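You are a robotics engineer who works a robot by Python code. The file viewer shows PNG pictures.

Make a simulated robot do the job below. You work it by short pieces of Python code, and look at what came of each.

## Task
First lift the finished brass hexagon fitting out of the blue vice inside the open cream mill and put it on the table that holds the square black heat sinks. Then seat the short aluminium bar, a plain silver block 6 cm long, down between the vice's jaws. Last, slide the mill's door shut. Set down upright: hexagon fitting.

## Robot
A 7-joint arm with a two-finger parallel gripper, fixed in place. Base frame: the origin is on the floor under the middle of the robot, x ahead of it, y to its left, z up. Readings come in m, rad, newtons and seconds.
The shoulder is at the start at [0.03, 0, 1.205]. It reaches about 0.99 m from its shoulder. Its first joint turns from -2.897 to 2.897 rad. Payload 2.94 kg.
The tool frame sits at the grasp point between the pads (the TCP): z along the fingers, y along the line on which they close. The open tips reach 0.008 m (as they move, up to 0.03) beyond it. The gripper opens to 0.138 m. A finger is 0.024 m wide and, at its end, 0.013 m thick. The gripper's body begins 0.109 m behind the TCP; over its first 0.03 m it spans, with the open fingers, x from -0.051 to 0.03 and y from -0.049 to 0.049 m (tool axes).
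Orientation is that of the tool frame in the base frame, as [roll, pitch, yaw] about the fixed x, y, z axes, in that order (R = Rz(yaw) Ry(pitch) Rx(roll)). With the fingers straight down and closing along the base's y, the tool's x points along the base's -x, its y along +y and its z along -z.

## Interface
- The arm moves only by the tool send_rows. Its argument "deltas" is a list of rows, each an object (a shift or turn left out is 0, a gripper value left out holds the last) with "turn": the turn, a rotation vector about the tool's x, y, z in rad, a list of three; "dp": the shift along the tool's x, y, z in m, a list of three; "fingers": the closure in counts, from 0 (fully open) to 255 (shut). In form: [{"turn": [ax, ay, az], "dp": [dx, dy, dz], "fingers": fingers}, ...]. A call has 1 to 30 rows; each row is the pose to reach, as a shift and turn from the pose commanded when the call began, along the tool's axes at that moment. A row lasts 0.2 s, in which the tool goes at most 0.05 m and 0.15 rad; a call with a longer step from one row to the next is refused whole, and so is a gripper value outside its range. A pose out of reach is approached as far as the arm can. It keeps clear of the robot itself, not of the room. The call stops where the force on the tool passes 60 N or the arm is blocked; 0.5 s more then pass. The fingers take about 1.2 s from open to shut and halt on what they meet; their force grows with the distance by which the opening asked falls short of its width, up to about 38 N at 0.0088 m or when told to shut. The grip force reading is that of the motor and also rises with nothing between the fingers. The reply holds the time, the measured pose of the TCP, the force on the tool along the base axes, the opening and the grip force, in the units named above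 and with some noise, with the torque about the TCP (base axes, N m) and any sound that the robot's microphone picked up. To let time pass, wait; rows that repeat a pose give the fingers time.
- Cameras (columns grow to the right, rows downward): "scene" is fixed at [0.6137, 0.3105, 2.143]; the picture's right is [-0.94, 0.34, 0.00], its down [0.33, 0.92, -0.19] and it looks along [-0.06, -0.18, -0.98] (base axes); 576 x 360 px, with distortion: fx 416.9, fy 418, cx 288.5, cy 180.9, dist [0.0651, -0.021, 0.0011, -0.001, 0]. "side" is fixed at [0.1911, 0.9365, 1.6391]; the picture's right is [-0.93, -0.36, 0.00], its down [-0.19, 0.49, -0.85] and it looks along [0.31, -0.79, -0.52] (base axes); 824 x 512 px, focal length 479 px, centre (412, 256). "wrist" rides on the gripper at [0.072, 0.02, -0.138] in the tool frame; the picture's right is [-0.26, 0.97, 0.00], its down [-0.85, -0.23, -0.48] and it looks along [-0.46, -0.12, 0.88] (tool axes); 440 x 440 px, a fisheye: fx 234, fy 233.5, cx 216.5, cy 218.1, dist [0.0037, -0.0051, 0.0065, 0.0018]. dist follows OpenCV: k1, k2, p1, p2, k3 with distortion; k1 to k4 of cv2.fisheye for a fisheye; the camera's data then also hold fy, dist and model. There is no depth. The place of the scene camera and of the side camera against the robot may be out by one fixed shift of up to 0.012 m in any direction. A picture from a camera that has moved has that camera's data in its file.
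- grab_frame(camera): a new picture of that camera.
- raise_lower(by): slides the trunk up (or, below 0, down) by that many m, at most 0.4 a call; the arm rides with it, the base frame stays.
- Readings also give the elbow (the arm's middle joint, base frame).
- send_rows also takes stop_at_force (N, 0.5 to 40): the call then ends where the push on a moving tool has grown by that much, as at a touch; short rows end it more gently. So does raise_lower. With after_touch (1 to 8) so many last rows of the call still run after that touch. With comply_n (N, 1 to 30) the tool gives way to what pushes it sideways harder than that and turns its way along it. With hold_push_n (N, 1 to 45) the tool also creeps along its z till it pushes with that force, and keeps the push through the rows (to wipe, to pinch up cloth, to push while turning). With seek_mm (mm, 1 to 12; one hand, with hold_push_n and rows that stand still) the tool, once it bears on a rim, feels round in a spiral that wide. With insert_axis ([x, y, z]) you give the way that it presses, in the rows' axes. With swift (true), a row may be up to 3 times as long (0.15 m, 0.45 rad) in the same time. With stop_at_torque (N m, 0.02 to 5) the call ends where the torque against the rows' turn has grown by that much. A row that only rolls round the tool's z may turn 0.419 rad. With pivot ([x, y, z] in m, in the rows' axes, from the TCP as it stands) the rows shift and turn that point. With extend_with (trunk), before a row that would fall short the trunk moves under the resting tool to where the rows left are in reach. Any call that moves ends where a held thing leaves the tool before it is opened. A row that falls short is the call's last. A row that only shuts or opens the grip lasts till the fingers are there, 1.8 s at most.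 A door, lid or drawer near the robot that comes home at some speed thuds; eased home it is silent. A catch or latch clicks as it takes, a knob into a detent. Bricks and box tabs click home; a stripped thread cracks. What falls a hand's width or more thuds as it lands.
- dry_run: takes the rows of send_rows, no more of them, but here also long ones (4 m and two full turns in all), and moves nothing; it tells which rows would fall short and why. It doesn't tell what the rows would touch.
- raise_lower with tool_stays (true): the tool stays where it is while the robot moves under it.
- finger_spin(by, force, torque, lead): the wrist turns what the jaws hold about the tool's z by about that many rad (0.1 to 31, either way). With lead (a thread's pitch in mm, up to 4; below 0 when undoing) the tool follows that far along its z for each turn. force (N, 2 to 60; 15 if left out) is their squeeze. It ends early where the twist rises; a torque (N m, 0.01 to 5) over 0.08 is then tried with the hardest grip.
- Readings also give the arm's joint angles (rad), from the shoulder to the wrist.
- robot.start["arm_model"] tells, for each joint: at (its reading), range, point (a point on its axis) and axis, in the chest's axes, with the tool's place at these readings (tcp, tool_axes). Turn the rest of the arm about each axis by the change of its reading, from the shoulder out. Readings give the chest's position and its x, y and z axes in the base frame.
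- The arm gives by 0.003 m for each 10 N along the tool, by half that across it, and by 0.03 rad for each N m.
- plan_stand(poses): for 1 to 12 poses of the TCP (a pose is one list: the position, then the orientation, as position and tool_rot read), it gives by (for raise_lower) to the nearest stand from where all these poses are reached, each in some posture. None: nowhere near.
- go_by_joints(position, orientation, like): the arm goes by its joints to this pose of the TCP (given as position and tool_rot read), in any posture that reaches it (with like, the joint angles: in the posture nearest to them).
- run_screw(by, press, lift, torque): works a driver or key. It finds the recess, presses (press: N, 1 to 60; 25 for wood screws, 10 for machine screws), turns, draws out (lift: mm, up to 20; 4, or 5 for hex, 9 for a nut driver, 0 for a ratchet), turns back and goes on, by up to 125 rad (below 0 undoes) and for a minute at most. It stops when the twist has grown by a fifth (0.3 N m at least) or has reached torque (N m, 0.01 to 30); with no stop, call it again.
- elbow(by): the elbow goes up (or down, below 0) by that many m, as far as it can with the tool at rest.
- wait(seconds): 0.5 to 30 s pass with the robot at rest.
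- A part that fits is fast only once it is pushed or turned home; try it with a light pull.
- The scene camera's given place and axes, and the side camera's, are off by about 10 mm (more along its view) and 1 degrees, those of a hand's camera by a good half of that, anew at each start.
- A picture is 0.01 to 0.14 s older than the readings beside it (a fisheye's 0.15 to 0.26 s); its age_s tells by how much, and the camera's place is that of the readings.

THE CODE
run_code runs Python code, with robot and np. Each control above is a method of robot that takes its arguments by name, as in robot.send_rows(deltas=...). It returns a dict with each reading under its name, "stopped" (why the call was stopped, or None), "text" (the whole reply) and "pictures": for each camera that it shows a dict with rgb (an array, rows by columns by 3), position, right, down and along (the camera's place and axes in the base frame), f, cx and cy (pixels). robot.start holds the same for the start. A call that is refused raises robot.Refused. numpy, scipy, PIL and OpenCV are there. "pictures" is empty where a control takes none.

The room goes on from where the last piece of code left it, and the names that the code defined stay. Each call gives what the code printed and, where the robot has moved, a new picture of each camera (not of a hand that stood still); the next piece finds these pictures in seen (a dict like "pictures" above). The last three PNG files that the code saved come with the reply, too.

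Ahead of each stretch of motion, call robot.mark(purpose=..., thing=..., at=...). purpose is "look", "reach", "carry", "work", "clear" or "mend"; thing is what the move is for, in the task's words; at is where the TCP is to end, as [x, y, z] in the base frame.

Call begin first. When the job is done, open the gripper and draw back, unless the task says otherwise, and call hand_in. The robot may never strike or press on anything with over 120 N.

Request:
begin()

```text
The code runs in /workdir/runs/start0.
t: 0.0
position: [0.3404, 0.0977, 1.4226]
tool_rot: [3.141, 0.0, -3.14]
contact_force: [-0.8, -0.2, 0.8]
wrist_torque: [-0.02, 0.03, -0.02]
grip_width: 0.1381
gripper_force: 0.1
joint angles: [-0.449, -0.101, -0.122, 1.395, -0.012, 1.848, 0.325]
elbow: [0.0282, -0.0041, 1.5695]
trunk travel left (down, up): [-0.425, 0.029]
chest position: [0.0009, 0.0004, 1.2049]
chest axes: [[1.0, 0.0, 0.0], [0.0, 1.0, 0.0], [0.0, 0.0, 1.0]]
at 0 s; pictures: scene, wrist, side
```

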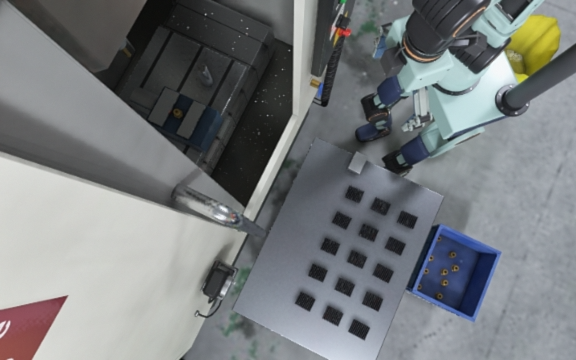

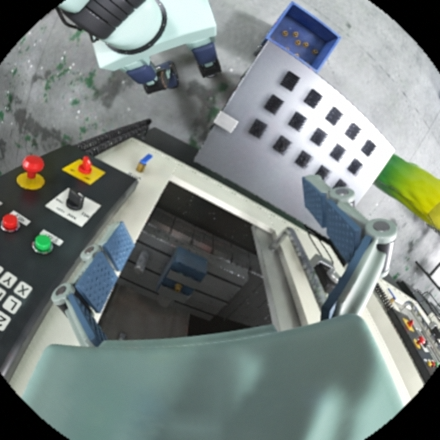

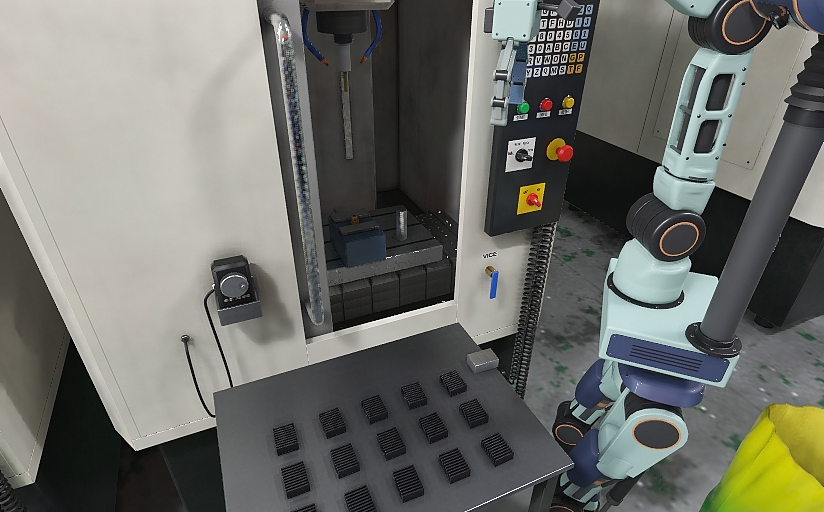

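```python
import numpy as np, cv2
from PIL import Image
print(robot.start.keys())
for k,v in robot.start.items():
    if k not in('pictures',): print(k, v)
P=robot.start['pictures']
for c,p in P.items():
    print(c,{k:(v if k!='rgb' else v.shape) for k,v in p.items()})
def crop(p,x0,y0,x1,y1,s,name,gamma=1.0):
    im=p['rgb'][y0:y1,x0:x1]
    if gamma!=1: im=(255*(im/255.)**gamma).astype(np.uint8)
    im=cv2.resize(im,None,fx=s,fy=s,interpolation=cv2.INTER_CUBIC)
    Image.fromarray(im).save(name)
crop(P['side'],300,170,520,390,5,'a.png',0.7)
crop(P['scene'],120,20,380,240,5,'b.png',0.7)
crop(P['wrist'],80,90,320,340,4,'c.png',0.7)
```

```text
dict_keys(['stopped', 'text', 't', 'position', 'tool_rot', 'contact_force', 'wrist_torque', 'grip_width', 'gripper_force', 'joint angles', 'elbow', 'trunk travel left (down, up)', 'chest position', 'chest axes', 'pictures', 'arm_model'])
stopped None
text t: 0.0
position: [0.3404, 0.0977, 1.4226]
tool_rot: [3.141, 0.0, -3.14]
contact_force: [-0.8, -0.2, 0.8]
wrist_torque: [-0.02, 0.03, -0.02]
grip_width: 0.1381
gripper_force: 0.1
joint angles: [-0.449, -0.101, -0.122, 1.395, -0.012, 1.848, 0.325]
elbow: [0.0282, -0.0041, 1.5695]
trunk travel left (down, up): [-0.425, 0.029]
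chest position: [0.0009, 0.0004, 1.2049]
chest axes: [[1.0, 0.0, 0.0], [0.0, 1.0, 0.0], [0.0, 0.0, 1.0]]
t 0.0
position [0.3404, 0.0977, 1.4226]
tool_rot [3.141, 0.0, -3.14]
contact_force [-0.8, -0.2, 0.8]
wrist_torque [-0.02, 0.03, -0.02]
grip_width 0.1381
gripper_force 0.1
joint angles [-0.449, -0.101, -0.122, 1.395, -0.012, 1.848, 0.325]
elbow [0.0282, -0.0041, 1.5695]
trunk travel left (down, up) [-0.425, 0.029]
chest position [0.0009, 0.0004, 1.2049]
chest axes [[1.0, 0.0, 0.0], [0.0, 1.0, 0.0], [0.0, 0.0, 1.0]]
arm_model {'at': [-0.44925, -0.10193, -0.122, 1.39487, -0.01309, 1.84778, 0.32446], 'range': [[-2.86234, 2.86234], [-1.46608, 2.05949], [-2.56563, 2.56563], [0.03491, 2.56563], [-2.86234, 2.86234], [-2.00713, 2.00713], [-3.00197, 3.00197]], 'point': [[0.03, 0.0, -0.14], [0.03, 0.0, 0.0], [0.0201, -0.0048, 0.1074], [0.0292, -0.005, 0.3616], [0.1226, 0.026, 0.4251], [0.3396, 0.0989, 0.4902], [0.3396, 0.0989, 0.4202]], 'axis': [[0.0, 0.0, -1.0], [-0.4343, 0.9007, 0.0], [-0.0917, -0.0442, 0.9948], [-0.3221, 0.9466, 0.0124], [0.9117, 0.3066, 0.2735], [-0.3187, 0.9478, -0.0001], [0.0001, -0.0001, -1.0]], 'slides': [False, False, False, False, False, False, False], 'tcp': [0.3396, 0.0989, 0.2182], 'tool_axes': [[-1.0, 0.0, -0.0001], [0.0, 1.0, -0.0001], [0.0001, -0.0001, -1.0]]}
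scene {'position': array([0.6137, 0.3105, 2.143 ]), 'right': array([-0.9407,  0.3392,  0.    ]), 'down': array([ 0.3333,  0.9241, -0.1868]), 'along': array([-0.0634, -0.1757, -0.9824]), 'f': 416.9, 'cx': 288.5, 'cy': 180.9, 'fy': 418.0, 'dist': array([ 0.0651, -0.021 ,  0.0011, -0.001 ,  0.    ]), 'model': 'radial', 'age_s': 0.098, 'rgb': (360, 576, 3)}
wrist {'position': array([0.2677, 0.1184, 1.5617]), 'right': array([2.617e-01, 9.652e-01, 1.000e-04]), 'down': array([ 0.8485, -0.2302,  0.4764]), 'along': array([ 0.4599, -0.1246, -0.8792]), 'f': 234.0, 'cx': 216.5, 'cy': 218.1, 'fy': 233.5, 'dist': array([ 0.0037, -0.0051,  0.0065,  0.0018]), 'model': 'fisheye', 'age_s': 0.201, 'rgb': (440, 440, 3)}
side {'position': array([0.1911, 0.9365, 1.6391]), 'right': array([-0.9327, -0.3607,  0.    ]), 'down': array([-0.1893,  0.4894, -0.8513]), 'along': array([ 0.3071, -0.794 , -0.5247]), 'f': 479.3, 'cx': 412.0, 'cy': 256.0, 'age_s': 0.056, 'rgb': (512, 824, 3)}
at 0 s; pictures: a.png, b.png, c.png
```

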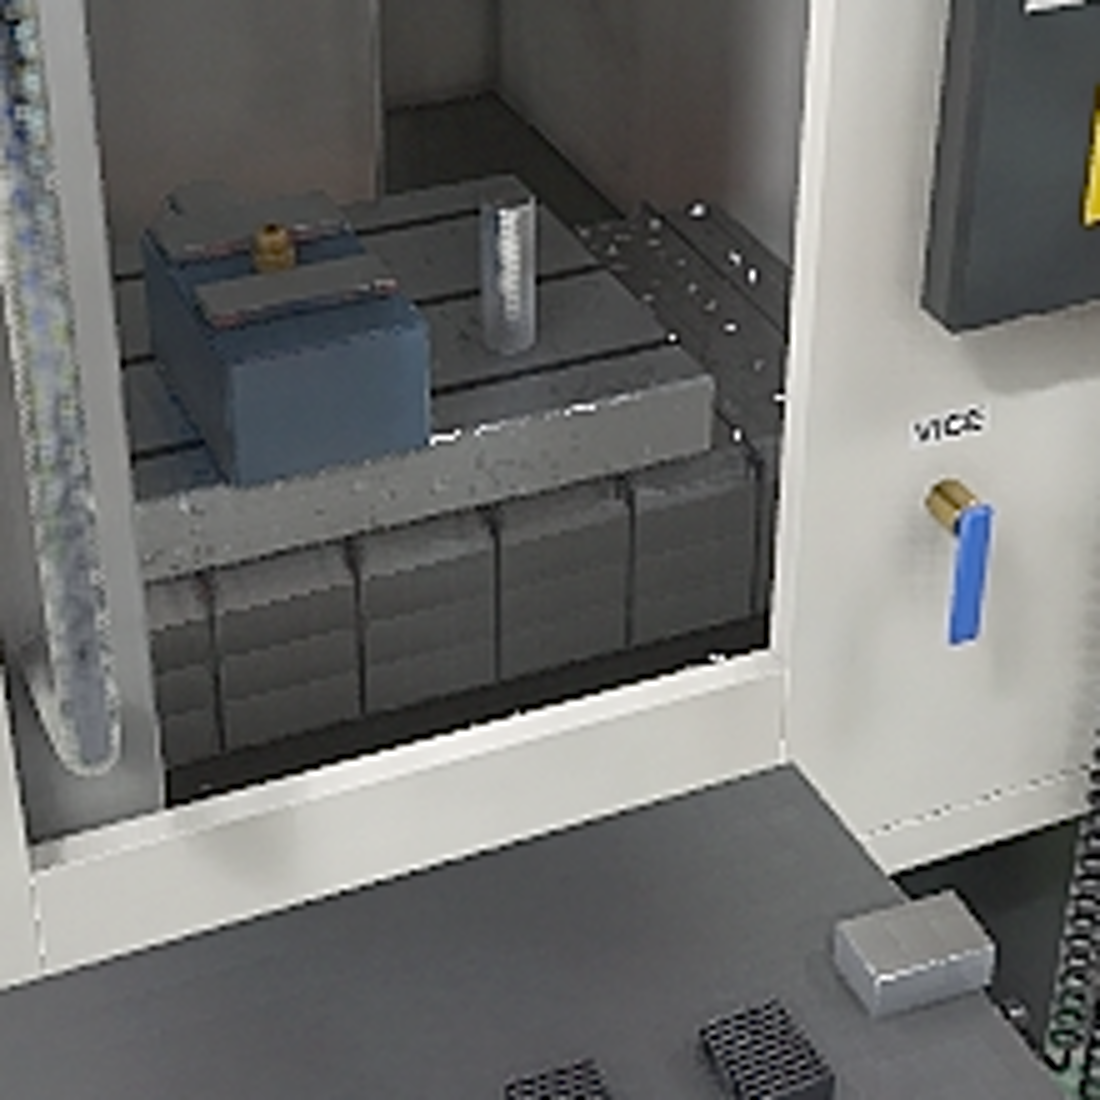

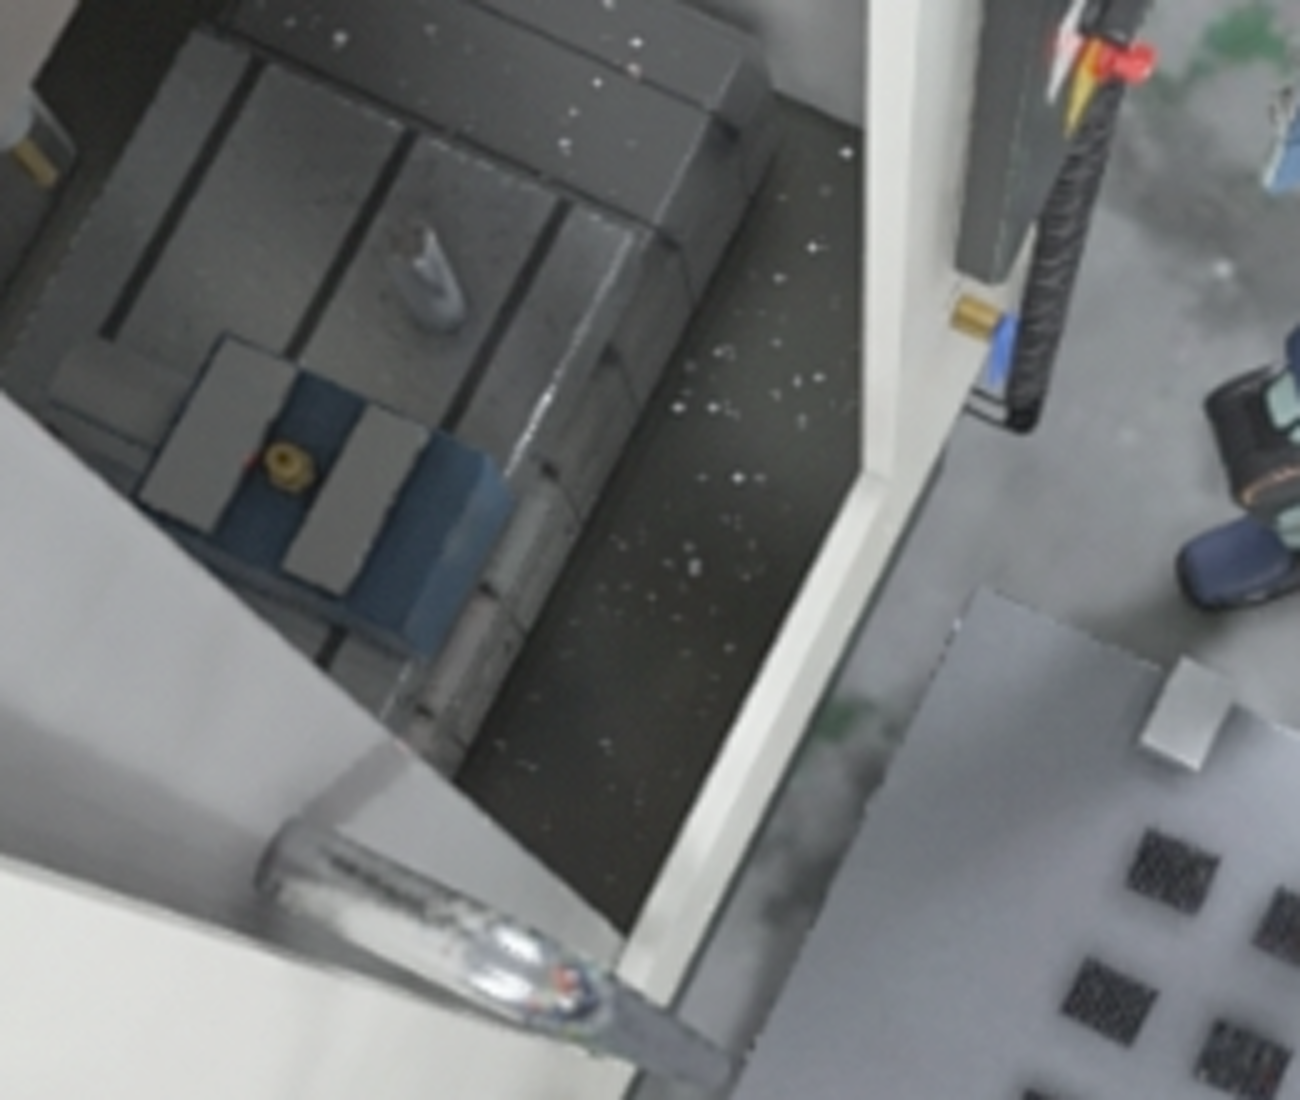

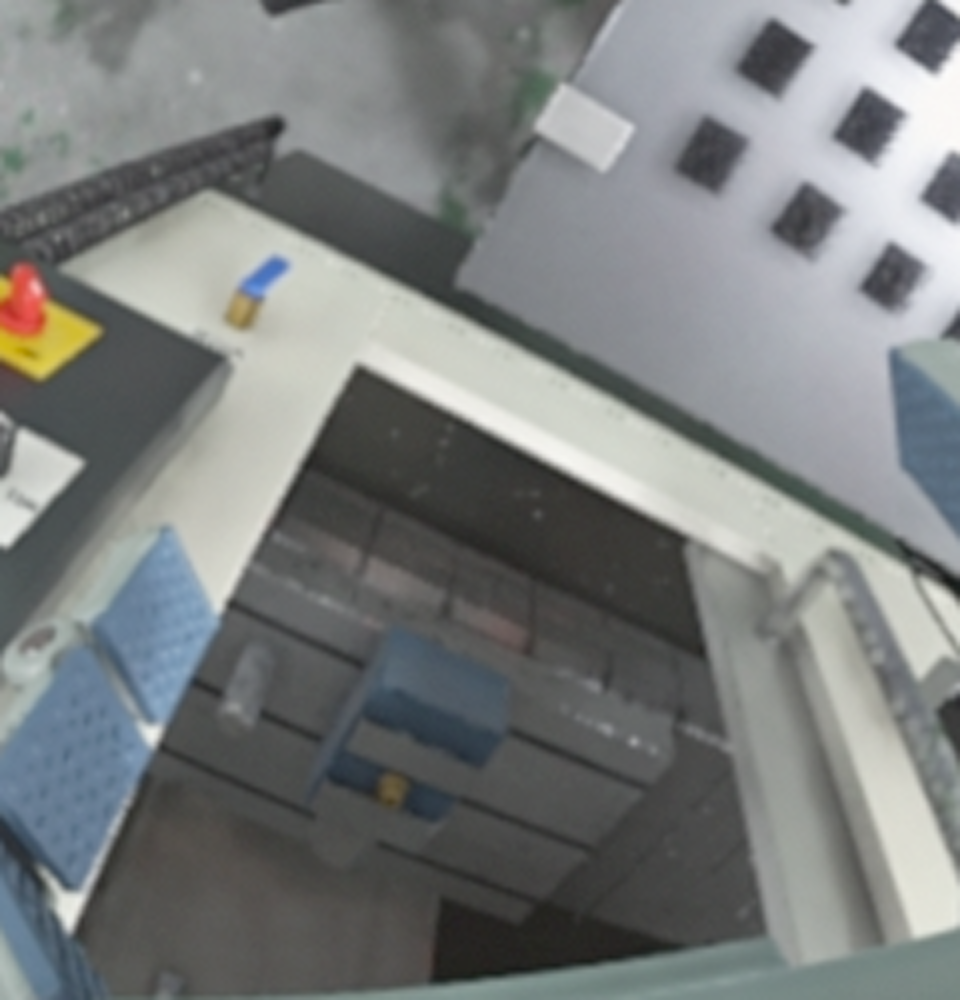

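```python
from scipy.spatial.transform import Rotation as Rot
from scipy.optimize import least_squares
def camR(p): return np.stack([p['right'],p['down'],p['along']],1)
def ray(p,u,v):
    K=np.array([[p['f'],0,p['cx']],[0,p.get('fy',p['f']),p['cy']],[0,0,1.]])
    pt=np.array([[[u,v]]],float)
    m=p.get('model')
    if m=='fisheye': n=cv2.fisheye.undistortPoints(pt,K,np.array(p['dist'],float))[0,0]
    elif m=='radial': n=cv2.undistortPoints(pt,K,np.array(p['dist'],float))[0,0]
    else: n=[(u-p['cx'])/p['f'],(v-p['cy'])/p['f']]
    d=camR(p)@np.array([n[0],n[1],1]); return np.array(p['position']),d/np.linalg.norm(d)
def proj(p,X):
    X=np.atleast_2d(np.array(X,float)); c=(X-p['position'])@camR(p)
    fx=p['f'];fy=p.get('fy',fx); m=p.get('model')
    if m=='fisheye':
        r=np.hypot(c[:,0],c[:,1]); th=np.arctan2(r,c[:,2]); k=p['dist']
        td=th*(1+k[0]*th**2+k[1]*th**4+k[2]*th**6+k[3]*th**8)
        x=c[:,0]/r*td;y=c[:,1]/r*td
    else:
        x=c[:,0]/c[:,2];y=c[:,1]/c[:,2]
        if m=='radial':
            k1,k2,p1,p2,k3=p['dist'];r2=x*x+y*y;s=1+k1*r2+k2*r2**2+k3*r2**3
            x,y=x*s+2*p1*x*y+p2*(r2+2*x*x),y*s+p1*(r2+2*y*y)+2*p2*x*y
    return np.stack([fx*x+p['cx'],fy*y+p['cy']],1)
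def tri(obs):
    A=np.zeros((3,3));b=np.zeros(3);rs=[]
    for p,u,v in obs:
        o,d=ray(p,u,v);M=np.eye(3)-np.outer(d,d);A+=M;b+=M@o;rs.append((o,M))
    X=np.linalg.solve(A,b)
    return X,[round(float(np.linalg.norm(M@(X-o))),4) for o,M in rs]
def onz(p,u,v,z):
    o,d=ray(p,u,v); return o+d*(z-o[2])/d[2]
np.set_printoptions(precision=4,suppress=True)
crop(P['side'],0,0,824,512,2,'a.png',0.8)
crop(P['scene'],0,0,576,360,3,'b.png',0.8)
crop(P['wrist'],0,0,440,440,3,'c.png',0.8)
```

```text
at 0 s; pictures: a.png, b.png, c.png
```

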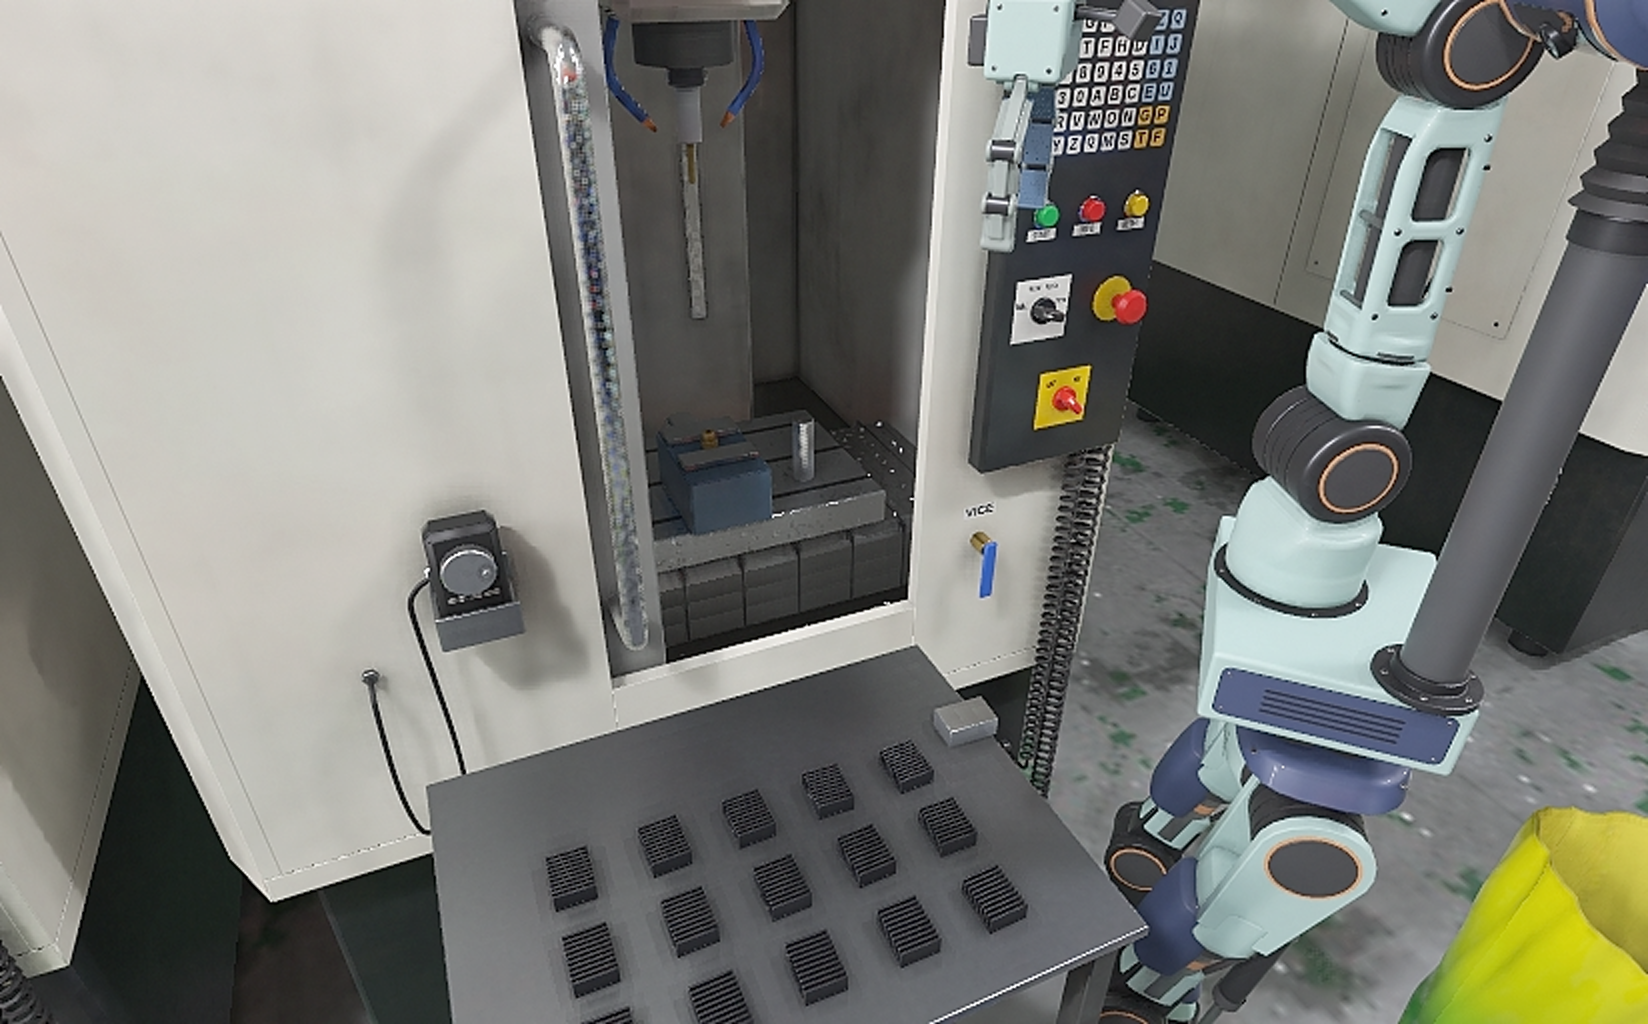

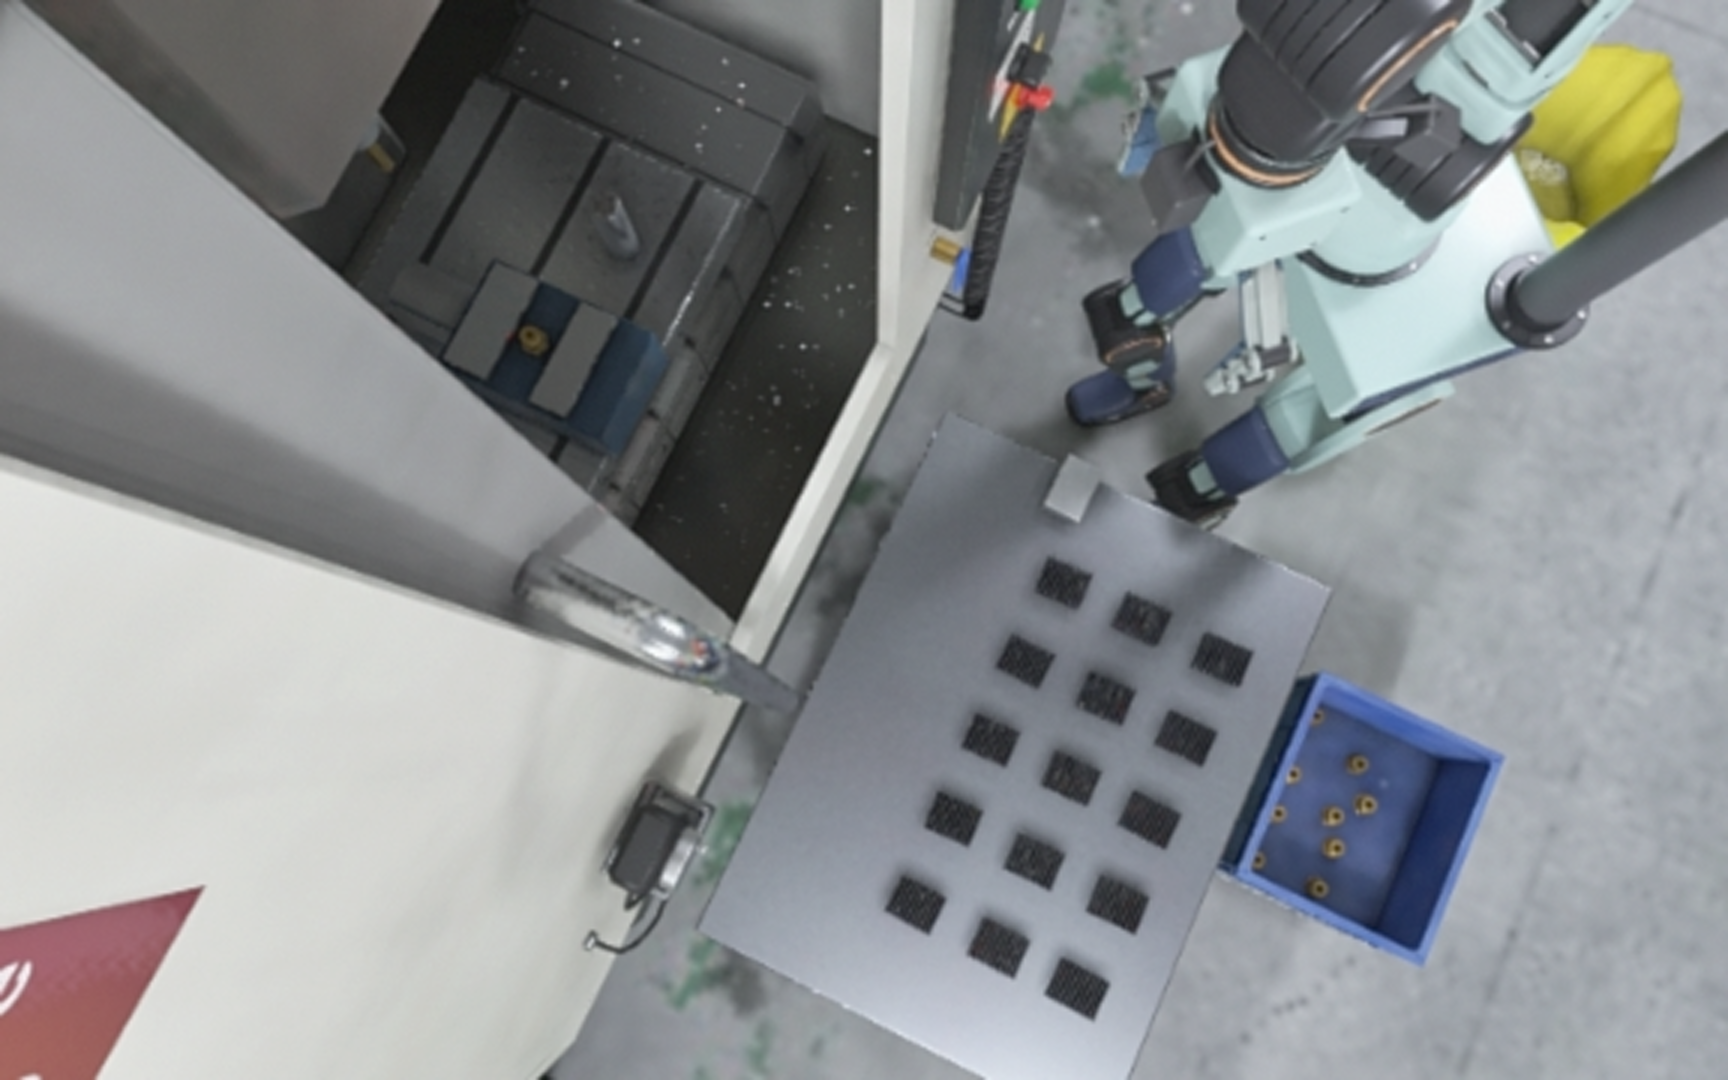

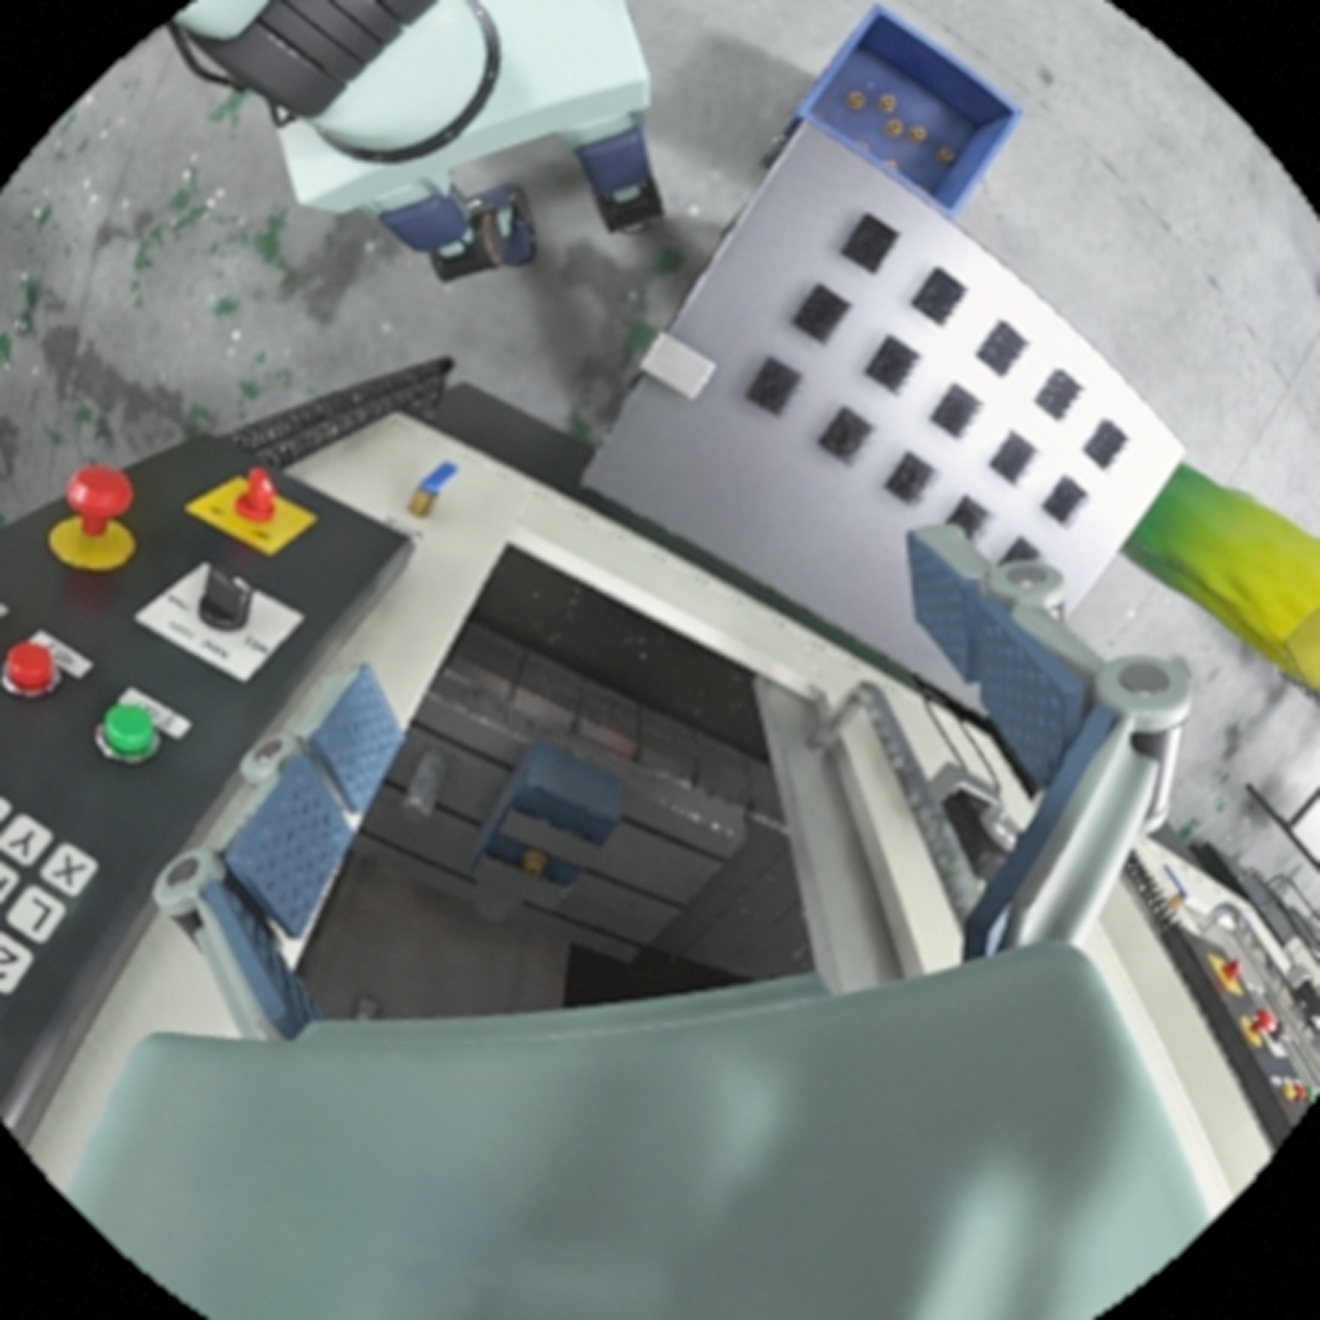

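```python
S,D,W=P['scene'],P['side'],P['wrist']
def px(p,X,Y,s,x0=0,y0=0): return (p,x0+(X+.5)/s-.5,y0+(Y+.5)/s-.5)
s3=lambda x,y:px(S,x,y,3); d2=lambda x,y:px(D,x,y,2); w3=lambda x,y:px(W,x,y,3)
s5=lambda x,y:px(S,x,y,5,120,20); d5=lambda x,y:px(D,x,y,5,300,170); w4=lambda x,y:px(W,x,y,4,80,90)
pts={
'fit_top':[s5(285,461),d5(272,231),w4(390,797)],
'tab_c1':[s3(950,413),d2(917,646),w3(583,484)],
'tab_c2':[s3(1333,588),d2(1147,929)],
'tab_c3':[s3(697,928),d2(427,787)],
'sill_in':[s5(863,472),d5(771,652),w4(358,365)],
'bar_a':[s5(1186,657),d5(955,892),w4(535,130)],
'bar_b':[s5(1236,684),d5(995,947),w4(563,83)],
'bar_c':[s5(1196,770),d5(875,978),w4(634,127)],
'bar_d':[s5(1141,742),d5(835,922),w4(606,172)],
'hs00':[s3(1064,583),d2(905,757),w3(775,385)],
'hs01':[s3(1143,619),d2(947,818),w3(822,312)],
'hs02':[s3(1222,660),d2(995,890),w3(870,243)],
'hs10':[s3(1026,661),d2(827,782),w3(846,435)],
'hs11':[s3(1106,698),d2(866,847),w3(893,363)],
'hs12':[s3(1186,738),d2(909,923),w3(939,295)],
'hs20':[s3(991,739),d2(748,810),w3(911,478)],
'hs21':[s3(1072,777),d2(782,878),w3(956,410)],
'hs22':[s3(1150,819),d2(816,959),w3(1003,348)],
'hs30':[s3(953,818),d2(665,838)],
'hs31':[s3(1035,861),d2(690,913),w3(1013,457)],
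'hs40':[s3(916,904),d2(571,871)],
'hs41':[s3(999,947),d2(591,953),w3(1065,499)],
'estop':[s5(1140,63),d2(1131,307),w3(100,487)],
'jawF_a':[s5(368,403),d5(375,255)],
'jawF_b':[s5(431,431),d5(399,287)],
'jawF_c':[s5(343,596),d5(212,322)],
'jawF_d':[s5(282,570),d5(194,288)],
'jawR_b':[s5(300,368),d5(350,222)],
'jawR_c':[s5(211,532),d5(170,255)],
'mt_corner':[s5(637,228),d5(712,377)],
'mt_corner2':[s5(195,28),d5(514,177)],
'cyl_top':[s5(412,243),d5(508,203),w4(237,712)],
'tool_tip':[s5(48,180),d2(692,182)],
'panel_bl':[s5(1000,280),d2(982,472),w3(405,545)],
'handle_top':[s3(690,655),d2(568,60)],
'handle_bot':[s3(790,700),d2(636,640),w3(868,692)],
'door_edge_bot':[s5(628,935),d5(165,805),w4(685,540)],
}
for k,o in pts.items():
    X,r=tri(o); print(k,X,r, '' if len(o)<3 else (tri(o[:2])[0],tri(o[1:])[0]))
```

```text
fit_top [ 0.7832 -0.1675  1.013 ] [0.0211, 0.0141, 0.0091] (array([ 0.7859, -0.1784,  1.0076]), array([ 0.7928, -0.162 ,  1.007 ]))
tab_c1 [ 0.4163 -0.0038  0.8583] [0.0241, 0.014, 0.0112] (array([ 0.4128, -0.0169,  0.8439]), array([0.4255, 0.0029, 0.8496]))
tab_c2 [0.0975 0.2919 0.8301] [0.0146, 0.0146] 
tab_c3 [0.8359 0.4004 0.8418] [0.0222, 0.0222] 
sill_in [ 0.4599 -0.1058  0.8469] [0.0242, 0.0127, 0.0124] (array([ 0.4569, -0.1217,  0.8318]), array([ 0.4682, -0.0978,  0.8404]))
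bar_a [0.3151 0.0855 0.8812] [0.0223, 0.0121, 0.0113] (array([0.3107, 0.0722, 0.866 ]), array([0.3221, 0.0944, 0.8759]))
bar_b [0.2897 0.1124 0.8785] [0.0218, 0.012, 0.0112] (array([0.2861, 0.0981, 0.8623]), array([0.2954, 0.1228, 0.8755]))
bar_c [0.3337 0.1542 0.882 ] [0.021, 0.0128, 0.0097] (array([0.3313, 0.142 , 0.867 ]), array([0.3397, 0.1637, 0.8778]))
bar_d [0.3599 0.1267 0.8828] [0.0216, 0.0128, 0.01] (array([0.3574, 0.1142, 0.8678]), array([0.3665, 0.1359, 0.8779]))
hs00 [0.368  0.2071 0.8788] [0.0195, 0.0132, 0.0081] (array([0.3671, 0.197 , 0.8654]), array([0.3738, 0.216 , 0.8747]))
hs01 [0.3059 0.2684 0.8765] [0.0197, 0.0128, 0.0086] (array([0.3036, 0.2582, 0.8609]), array([0.3115, 0.2779, 0.8728]))
hs02 [0.2452 0.3324 0.8732] [0.0183, 0.0107, 0.0091] (array([0.241 , 0.3228, 0.8561]), array([0.25  , 0.3417, 0.8705]))
hs10 [0.4331 0.268  0.877 ] [0.0199, 0.0143, 0.0073] (array([0.4332, 0.2596, 0.8642]), array([0.4399, 0.2769, 0.8719]))
hs11 [0.3699 0.3299 0.8751] [0.0197, 0.0135, 0.0081] (array([0.3691, 0.3209, 0.8594]), array([0.3756, 0.3398, 0.8713]))
hs12 [0.3086 0.393  0.8723] [0.0191, 0.0124, 0.0086] (array([0.3064, 0.3843, 0.8545]), array([0.3136, 0.4032, 0.8695]))
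hs20 [0.4937 0.3298 0.8756] [0.0209, 0.0157, 0.0073] (array([0.4952, 0.3219, 0.8623]), array([0.5009, 0.3398, 0.8706]))
hs21 [0.4308 0.3911 0.8743] [0.0203, 0.015, 0.0074] (array([0.4314, 0.3837, 0.8596]), array([0.4372, 0.4014, 0.8701]))
hs22 [0.3727 0.4552 0.8729] [0.0207, 0.0141, 0.0086] (array([0.3719, 0.4474, 0.854 ]), array([0.3784, 0.4665, 0.8697]))
hs30 [0.5581 0.3823 0.86  ] [0.0176, 0.0176] 
hs31 [0.4941 0.4542 0.8721] [0.0205, 0.0157, 0.0069] (array([0.4958, 0.4481, 0.858 ]), array([0.5012, 0.4649, 0.8678]))
hs40 [0.622  0.4485 0.8599] [0.0192, 0.0192] 
hs41 [0.5559 0.5192 0.8708] [0.0222, 0.0171, 0.0074] (array([0.5588, 0.5136, 0.8555]), array([0.5634, 0.5314, 0.8669]))
estop [ 0.2658 -0.1535  1.2634] [0.0483, 0.0227, 0.0274] (array([ 0.2754, -0.1403,  1.2599]), array([ 0.2461, -0.1858,  1.2604]))
jawF_a [ 0.7329 -0.2042  0.9897] [0.0168, 0.0168] 
jawF_b [ 0.7044 -0.1764  0.9879] [0.0172, 0.0172] 
jawF_c [ 0.7822 -0.0975  0.9895] [0.018, 0.018] 
jawF_d [ 0.8087 -0.1233  0.9927] [0.0168, 0.0168] 
jawR_b [ 0.7638 -0.2367  0.9907] [0.0175, 0.0175] 
jawR_c [ 0.8414 -0.1577  0.9914] [0.0186, 0.0186] 
mt_corner [ 0.5485 -0.2993  0.8959] [0.0205, 0.0205] 
mt_corner2 [ 0.7719 -0.5249  0.8924] [0.0208, 0.0208] 
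cyl_top [ 0.6773 -0.2708  1.0012] [0.0243, 0.0147, 0.0137] (array([ 0.6797, -0.2849,  0.9972]), array([ 0.682 , -0.2576,  0.9996]))
tool_tip [ 0.785  -0.1686  1.3622] [0.0114, 0.0114] 
panel_bl [ 0.3782 -0.1193  1.0584] [0.0194, 0.0113, 0.0088] (array([ 0.3745, -0.1284,  1.0517]), array([ 0.3866, -0.1175,  1.0497]))
handle_top [0.677  0.2289 1.5459] [0.0053, 0.0053] 
handle_bot [0.6696 0.2322 0.9718] [0.022, 0.0168, 0.0066] (array([0.6706, 0.2259, 0.9613]), array([0.6831, 0.2394, 0.9626]))
door_edge_bot [0.701  0.1246 0.8422] [0.0224, 0.0196, 0.0037] (array([0.7024, 0.1201, 0.8368]), array([0.7164, 0.1287, 0.8296]))
at 0 s; pictures: none, as the robot has not moved
```

```python
def toolR(r): return Rot.from_euler('xyz',r['tool_rot']).as_matrix()
def view(p,x0,y0,x1,y1,s,name,gamma=1.0,marks=(),grid=10,lines=()):
    im=p['rgb'][y0:y1,x0:x1].astype(float)
    im=(255*(im/255.)**gamma).clip(0,255).astype(np.uint8)
    im=cv2.resize(im,None,fx=s,fy=s,interpolation=cv2.INTER_CUBIC)
    f=lambda u,v:(int(round((u-x0+.5)*s-.5)),int(round((v-y0+.5)*s-.5)))
    for m in marks:
        cv2.drawMarker(im,f(*m),(255,0,0),cv2.MARKER_CROSS,10,1)
    for L in lines:
        for a,b in zip(L[:-1],L[1:]): cv2.line(im,f(*a),f(*b),(0,255,0),1,cv2.LINE_AA)
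    if name: Image.fromarray(im).save(name)
    return im
r0=robot.start; R0=toolR(r0); p0=np.array(r0['position'])
tips=np.array([[sx*.012,sy*.069,.008] for sx in(1,-1) for sy in(1,-1)])@R0.T+p0
for c in (S,D,W): print(proj(c,tips))
view(S,360,10,450,140,8,'a.png',marks=proj(S,tips))
view(D,470,0,570,140,8,'b.png',marks=proj(D,tips))
view(W,60,150,380,330,4,'c.png',marks=proj(W,tips))
```

```text
[[409.7991 130.0178]
 [380.9991  63.057 ]
 [397.4506 134.4133]
 [368.9944  67.2519]]
[[505.0552 124.4582]
 [520.4421 104.103 ]
 [490.3872 122.9128]
 [507.4584 102.9167]]
[[307.2185 174.954 ]
 [123.5109 220.924 ]
 [310.2975 205.294 ]
 [136.2842 246.0848]]
at 0 s; pictures: a.png, b.png, c.png
```

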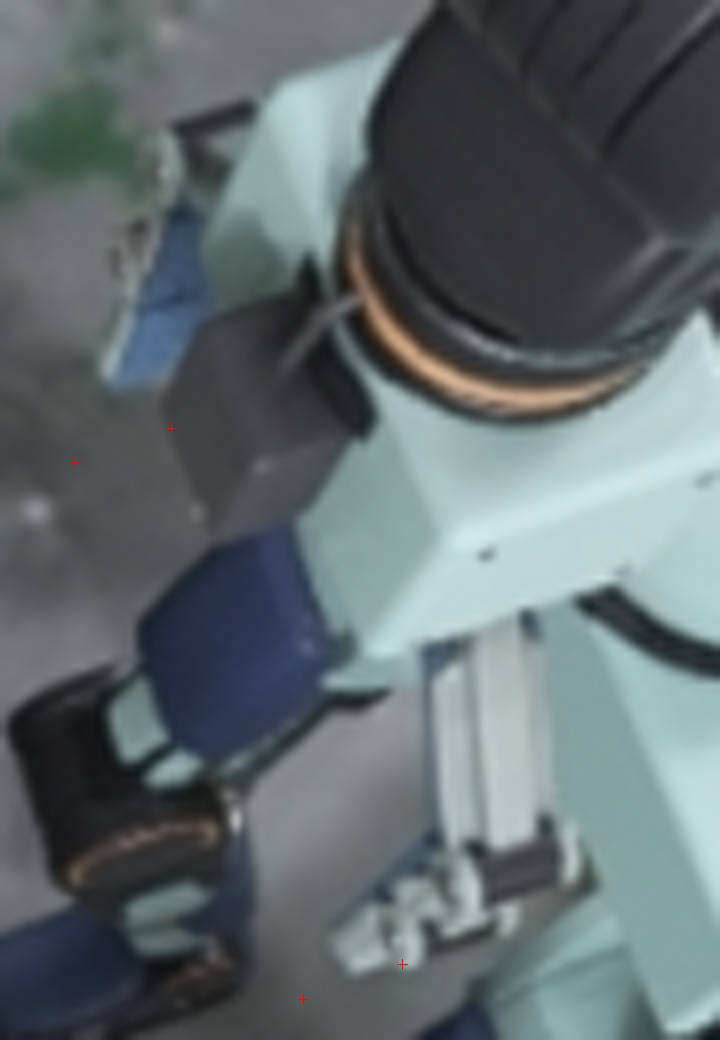

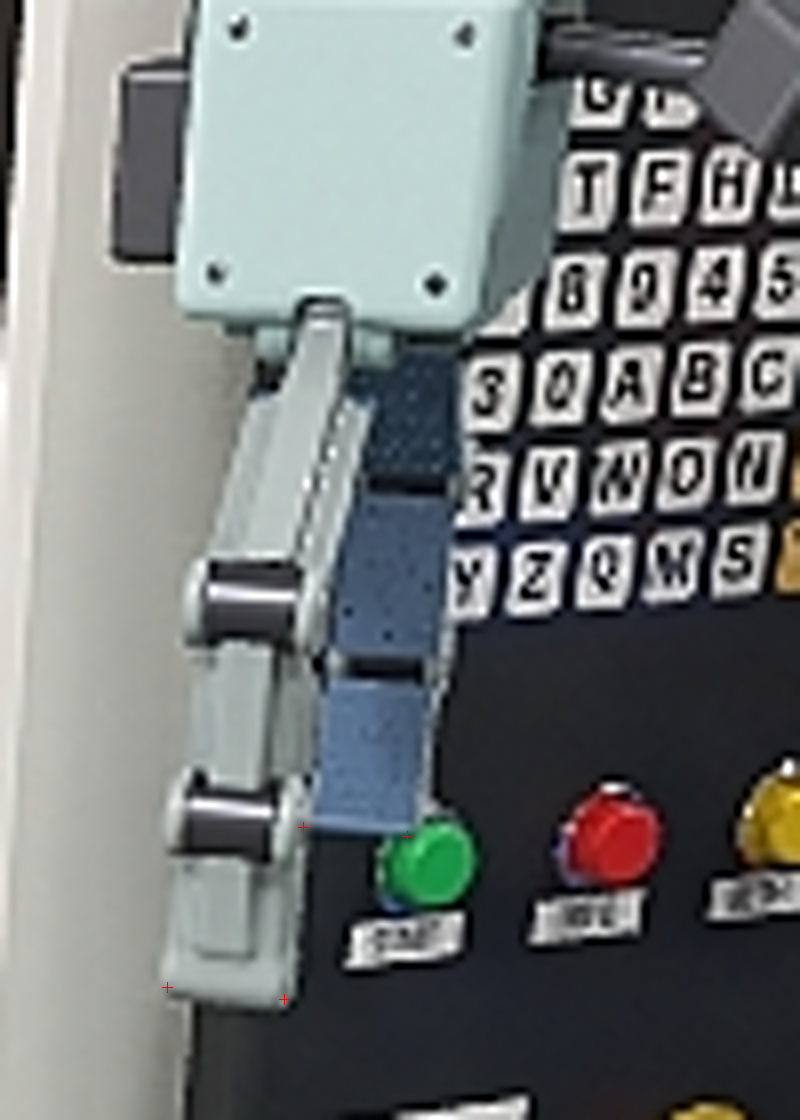

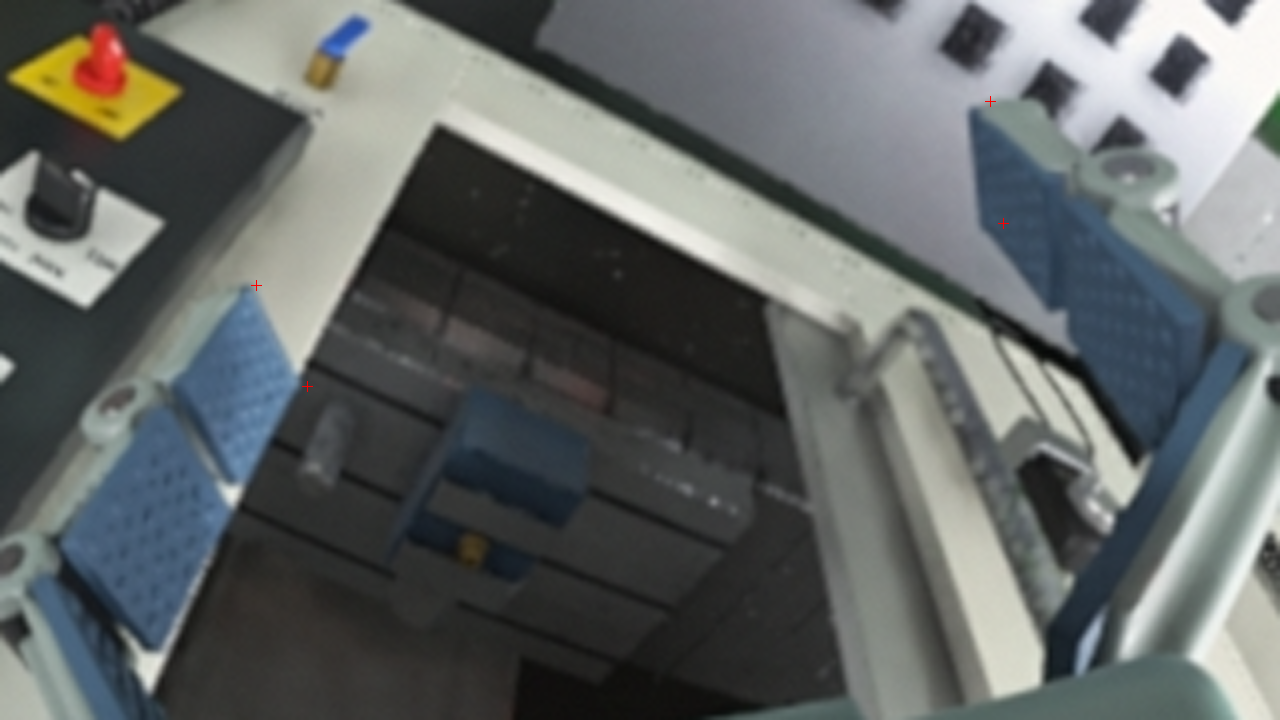

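```python
for p,n in((S,'scene'),(D,'side'),(W,'wrist')): p['name']=n
def adj(p,x):
    """camera with correction x (6: shift in cam axes, rot in cam axes)"""
    R=camR(p); q=dict(p); q['position']=np.array(p['position'])+R@x[:3]
    U,_,Vt=np.linalg.svd(R); R2=(U@Vt)@Rot.from_rotvec(x[3:6]).as_matrix()
    q['right'],q['down'],q['along']=R2.T; return q
IDX={'scene':0,'side':1,'wrist':2}
T=lambda v,r=r0:np.array(r['position'])+toolR(r)@np.array(v)
s8=lambda x,y:px(S,x,y,8,360,10); d8=lambda x,y:px(D,x,y,8,470,0); w4b=lambda x,y:px(W,x,y,4,60,150)
known=[(T([-.012,-.069,.008]),[s8(115,388),d8(312,828),w4b(298,385)]),
(T([.012,-.069,.008]),[d8(415,833),w4b(250,288)]),
(T([.012,.069,.008]),[w4b(972,108)]),(T([-.012,.069,.008]),[w4b(982,222),s8(334,940)]),
(T([-.012,.080,.008]),[s8(355,975),d8(166,998)]),(T([.012,.080,.008]),[d8(292,1008)])]
for k in['estop','jawF_a','handle_top','handle_bot','door_edge_bot','tool_tip','cyl_top']: pts.pop(k,None)
groups=[[k for k in pts if k.startswith('hs')],['tab_c1','tab_c2','tab_c3'],['bar_a','bar_b','bar_c','bar_d'],['jawF_b','jawF_c','jawF_d','jawR_b','jawR_c'],['mt_corner','mt_corner2']]
def BA(pts,known,groups,extra=None,verbose=True):
    names=list(pts); X0=np.array([tri(pts[k])[0] for k in names])
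    sig=np.array([[.009,.009,.014,.0175,.0175,.0175]]*2+[[.004,.004,.006,.008,.008,.008]])
    def res(z):
        C=z[:18].reshape(3,6); X=z[18:].reshape(-1,3); out=[(C/sig).ravel()]; cache={}
        def cam(p):
            if id(p) not in cache: cache[id(p)]=adj(p,C[IDX[p['name']]])
            return cache[id(p)]
        for k,x in zip(names,X):
            for p,u,v in pts[k]: out.append((proj(cam(p),x)[0]-[u,v])/0.7)
        for x,o in known:
            for p,u,v in o: out.append((proj(cam(p),x)[0]-[u,v])/1.3)
        for g in groups:
            zz=np.array([X[names.index(k),2] for k in g]); out.append((zz-zz.mean())/.0007)
        if extra: out.append(extra(dict(zip(names,X))))
        return np.concatenate(out)
    s=least_squares(res,np.r_[np.zeros(18),X0.ravel()],loss='soft_l1',x_scale=.01)
    C=s.x[:18].reshape(3,6); X=dict(zip(names,s.x[18:].reshape(-1,3)))
    if verbose:
        print(C, s.cost)
        for k in names: print(k,X[k],[np.round(proj(adj(p,C[IDX[p['name']]]),X[k])[0]-[u,v],1).tolist() for p,u,v in pts[k]])
        for x,o in known: print('known',[(p['name'],np.round(proj(adj(p,C[IDX[p['name']]]),x)[0]-[u,v],1).tolist()) for p,u,v in o])
    return C,X
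C,X=BA(pts,known,groups)
```

```text
[[-0.0038 -0.0112 -0.0048 -0.037  -0.0029 -0.0119]
 [ 0.0003  0.      0.0094  0.001   0.0001 -0.0058]
 [ 0.0013 -0.0012 -0.0033 -0.0056  0.0067  0.0046]] 20.393703042975442
fit_top [ 0.7903 -0.1539  1.0129] [[0.1, -0.6], [0.1, 0.5], [0.6, 0.6]]
tab_c1 [0.4232 0.011  0.8606] [[-0.6, 0.1], [-0.1, -0.0], [-0.2, -1.2]]
tab_c2 [0.1144 0.3166 0.8605] [[-0.5, 0.8], [0.4, -0.2]]
tab_c3 [0.8347 0.4217 0.8605] [[-0.0, 0.2], [0.1, -0.1]]
sill_in [ 0.4671 -0.0892  0.8504] [[0.1, -0.0], [-0.8, -0.2], [-0.3, -0.8]]
bar_a [0.3221 0.1003 0.8869] [[0.0, 0.4], [-0.4, -0.3], [-0.4, -0.7]]
bar_b [0.2969 0.1279 0.8869] [[0.9, 0.7], [-0.1, -0.4], [-0.3, 0.2]]
bar_c [0.3406 0.168  0.887 ] [[0.1, 0.2], [0.0, 0.2], [-0.4, 0.3]]
bar_d [0.3667 0.1406 0.887 ] [[0.0, 0.2], [-0.2, 0.1], [-0.5, -0.1]]
hs00 [0.3746 0.2204 0.883 ] [[-0.0, -0.3], [0.1, 0.9], [-0.1, 0.6]]
hs01 [0.3126 0.2815 0.883 ] [[-0.1, -0.1], [0.1, 0.4], [-0.2, 0.3]]
hs02 [0.2515 0.3451 0.8829] [[0.3, -0.3], [-0.6, 0.0], [-0.1, -0.4]]
hs10 [0.439  0.2816 0.8829] [[-0.2, -0.4], [0.2, 0.4], [0.2, 0.4]]
hs11 [0.3756 0.3431 0.8829] [[0.1, -0.1], [0.0, 0.2], [-0.0, 0.3]]
hs12 [0.3141 0.4059 0.8828] [[0.3, -0.1], [-0.2, -0.1], [0.1, -0.1]]
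hs20 [0.499  0.3436 0.8829] [[-0.1, -0.1], [0.3, 0.2], [0.3, 0.5]]
hs21 [0.4359 0.4043 0.8829] [[-0.2, -0.1], [0.3, 0.2], [0.2, 0.4]]
hs22 [0.3774 0.468  0.8828] [[0.0, 0.2], [-0.1, -0.1], [-0.1, -0.2]]
hs30 [0.5598 0.4037 0.8828] [[0.2, -0.1], [-0.1, -0.1]]
hs31 [0.4981 0.4677 0.8828] [[0.0, -0.2], [0.1, -0.1], [0.6, 0.1]]
hs40 [0.6221 0.4688 0.8828] [[0.1, 0.1], [0.0, -0.1]]
hs41 [0.5588 0.5328 0.8827] [[0.3, 0.1], [0.0, -0.4], [0.4, 0.0]]
jawF_b [ 0.7091 -0.1479  0.9986] [[0.2, 0.0], [-0.1, -0.4]]
jawF_c [ 0.7858 -0.0718  0.9987] [[-0.0, 0.2], [0.1, -0.2]]
jawF_d [ 0.8129 -0.0988  0.9988] [[0.1, -0.4], [-0.3, 0.5]]
jawR_b [ 0.7685 -0.2081  0.9987] [[0.1, -0.1], [-0.2, 0.1]]
jawR_c [ 0.8451 -0.1316  0.9988] [[-0.1, 0.1], [0.2, 0.1]]
mt_corner [ 0.5575 -0.2671  0.9066] [[-0.5, 0.3], [0.6, 0.1]]
mt_corner2 [ 0.7767 -0.4816  0.9065] [[0.1, -0.0], [-0.1, -0.2]]
panel_bl [ 0.3856 -0.1067  1.0584] [[-0.8, -0.5], [0.1, -0.3], [0.8, -0.7]]
known [('scene', [0.1, -0.0]), ('side', [0.6, -0.7]), ('wrist', [0.6, 0.3])]
known [('side', [0.8, -0.0]), ('wrist', [-0.1, -0.0])]
known [('wrist', [-0.5, -0.9])]
known [('wrist', [0.3, 0.3]), ('scene', [-0.1, -0.7])]
known [('scene', [-0.5, 0.6]), ('side', [-0.0, -0.2])]
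known [('side', [-0.8, 0.2])]
at 0 s; pictures: none, as the robot has not moved
```

```python
def avg(cam,n=8):
    ims=[]
    for i in range(n):
        r=robot.grab_frame(camera=cam); p=r['pictures'][cam]; ims.append(p['rgb'].astype(float))
    q=dict(p); q['rgb']=np.mean(ims,0); q['name']=cam; return q
Sa,Da,Wa=avg('scene'),avg('side'),avg('wrist')
view(Da,320,195,400,275,14,'a.png',0.6)
view(Sa,135,75,230,160,12,'b.png',0.6)
view(Da,250,0,480,180,6,'c.png',0.6)
print(Wa['position'],W['position'])
```

```text
[0.2677 0.1184 1.5617] [0.2677 0.1184 1.5617]
at 0 s; pictures: a.png, b.png, c.png
```

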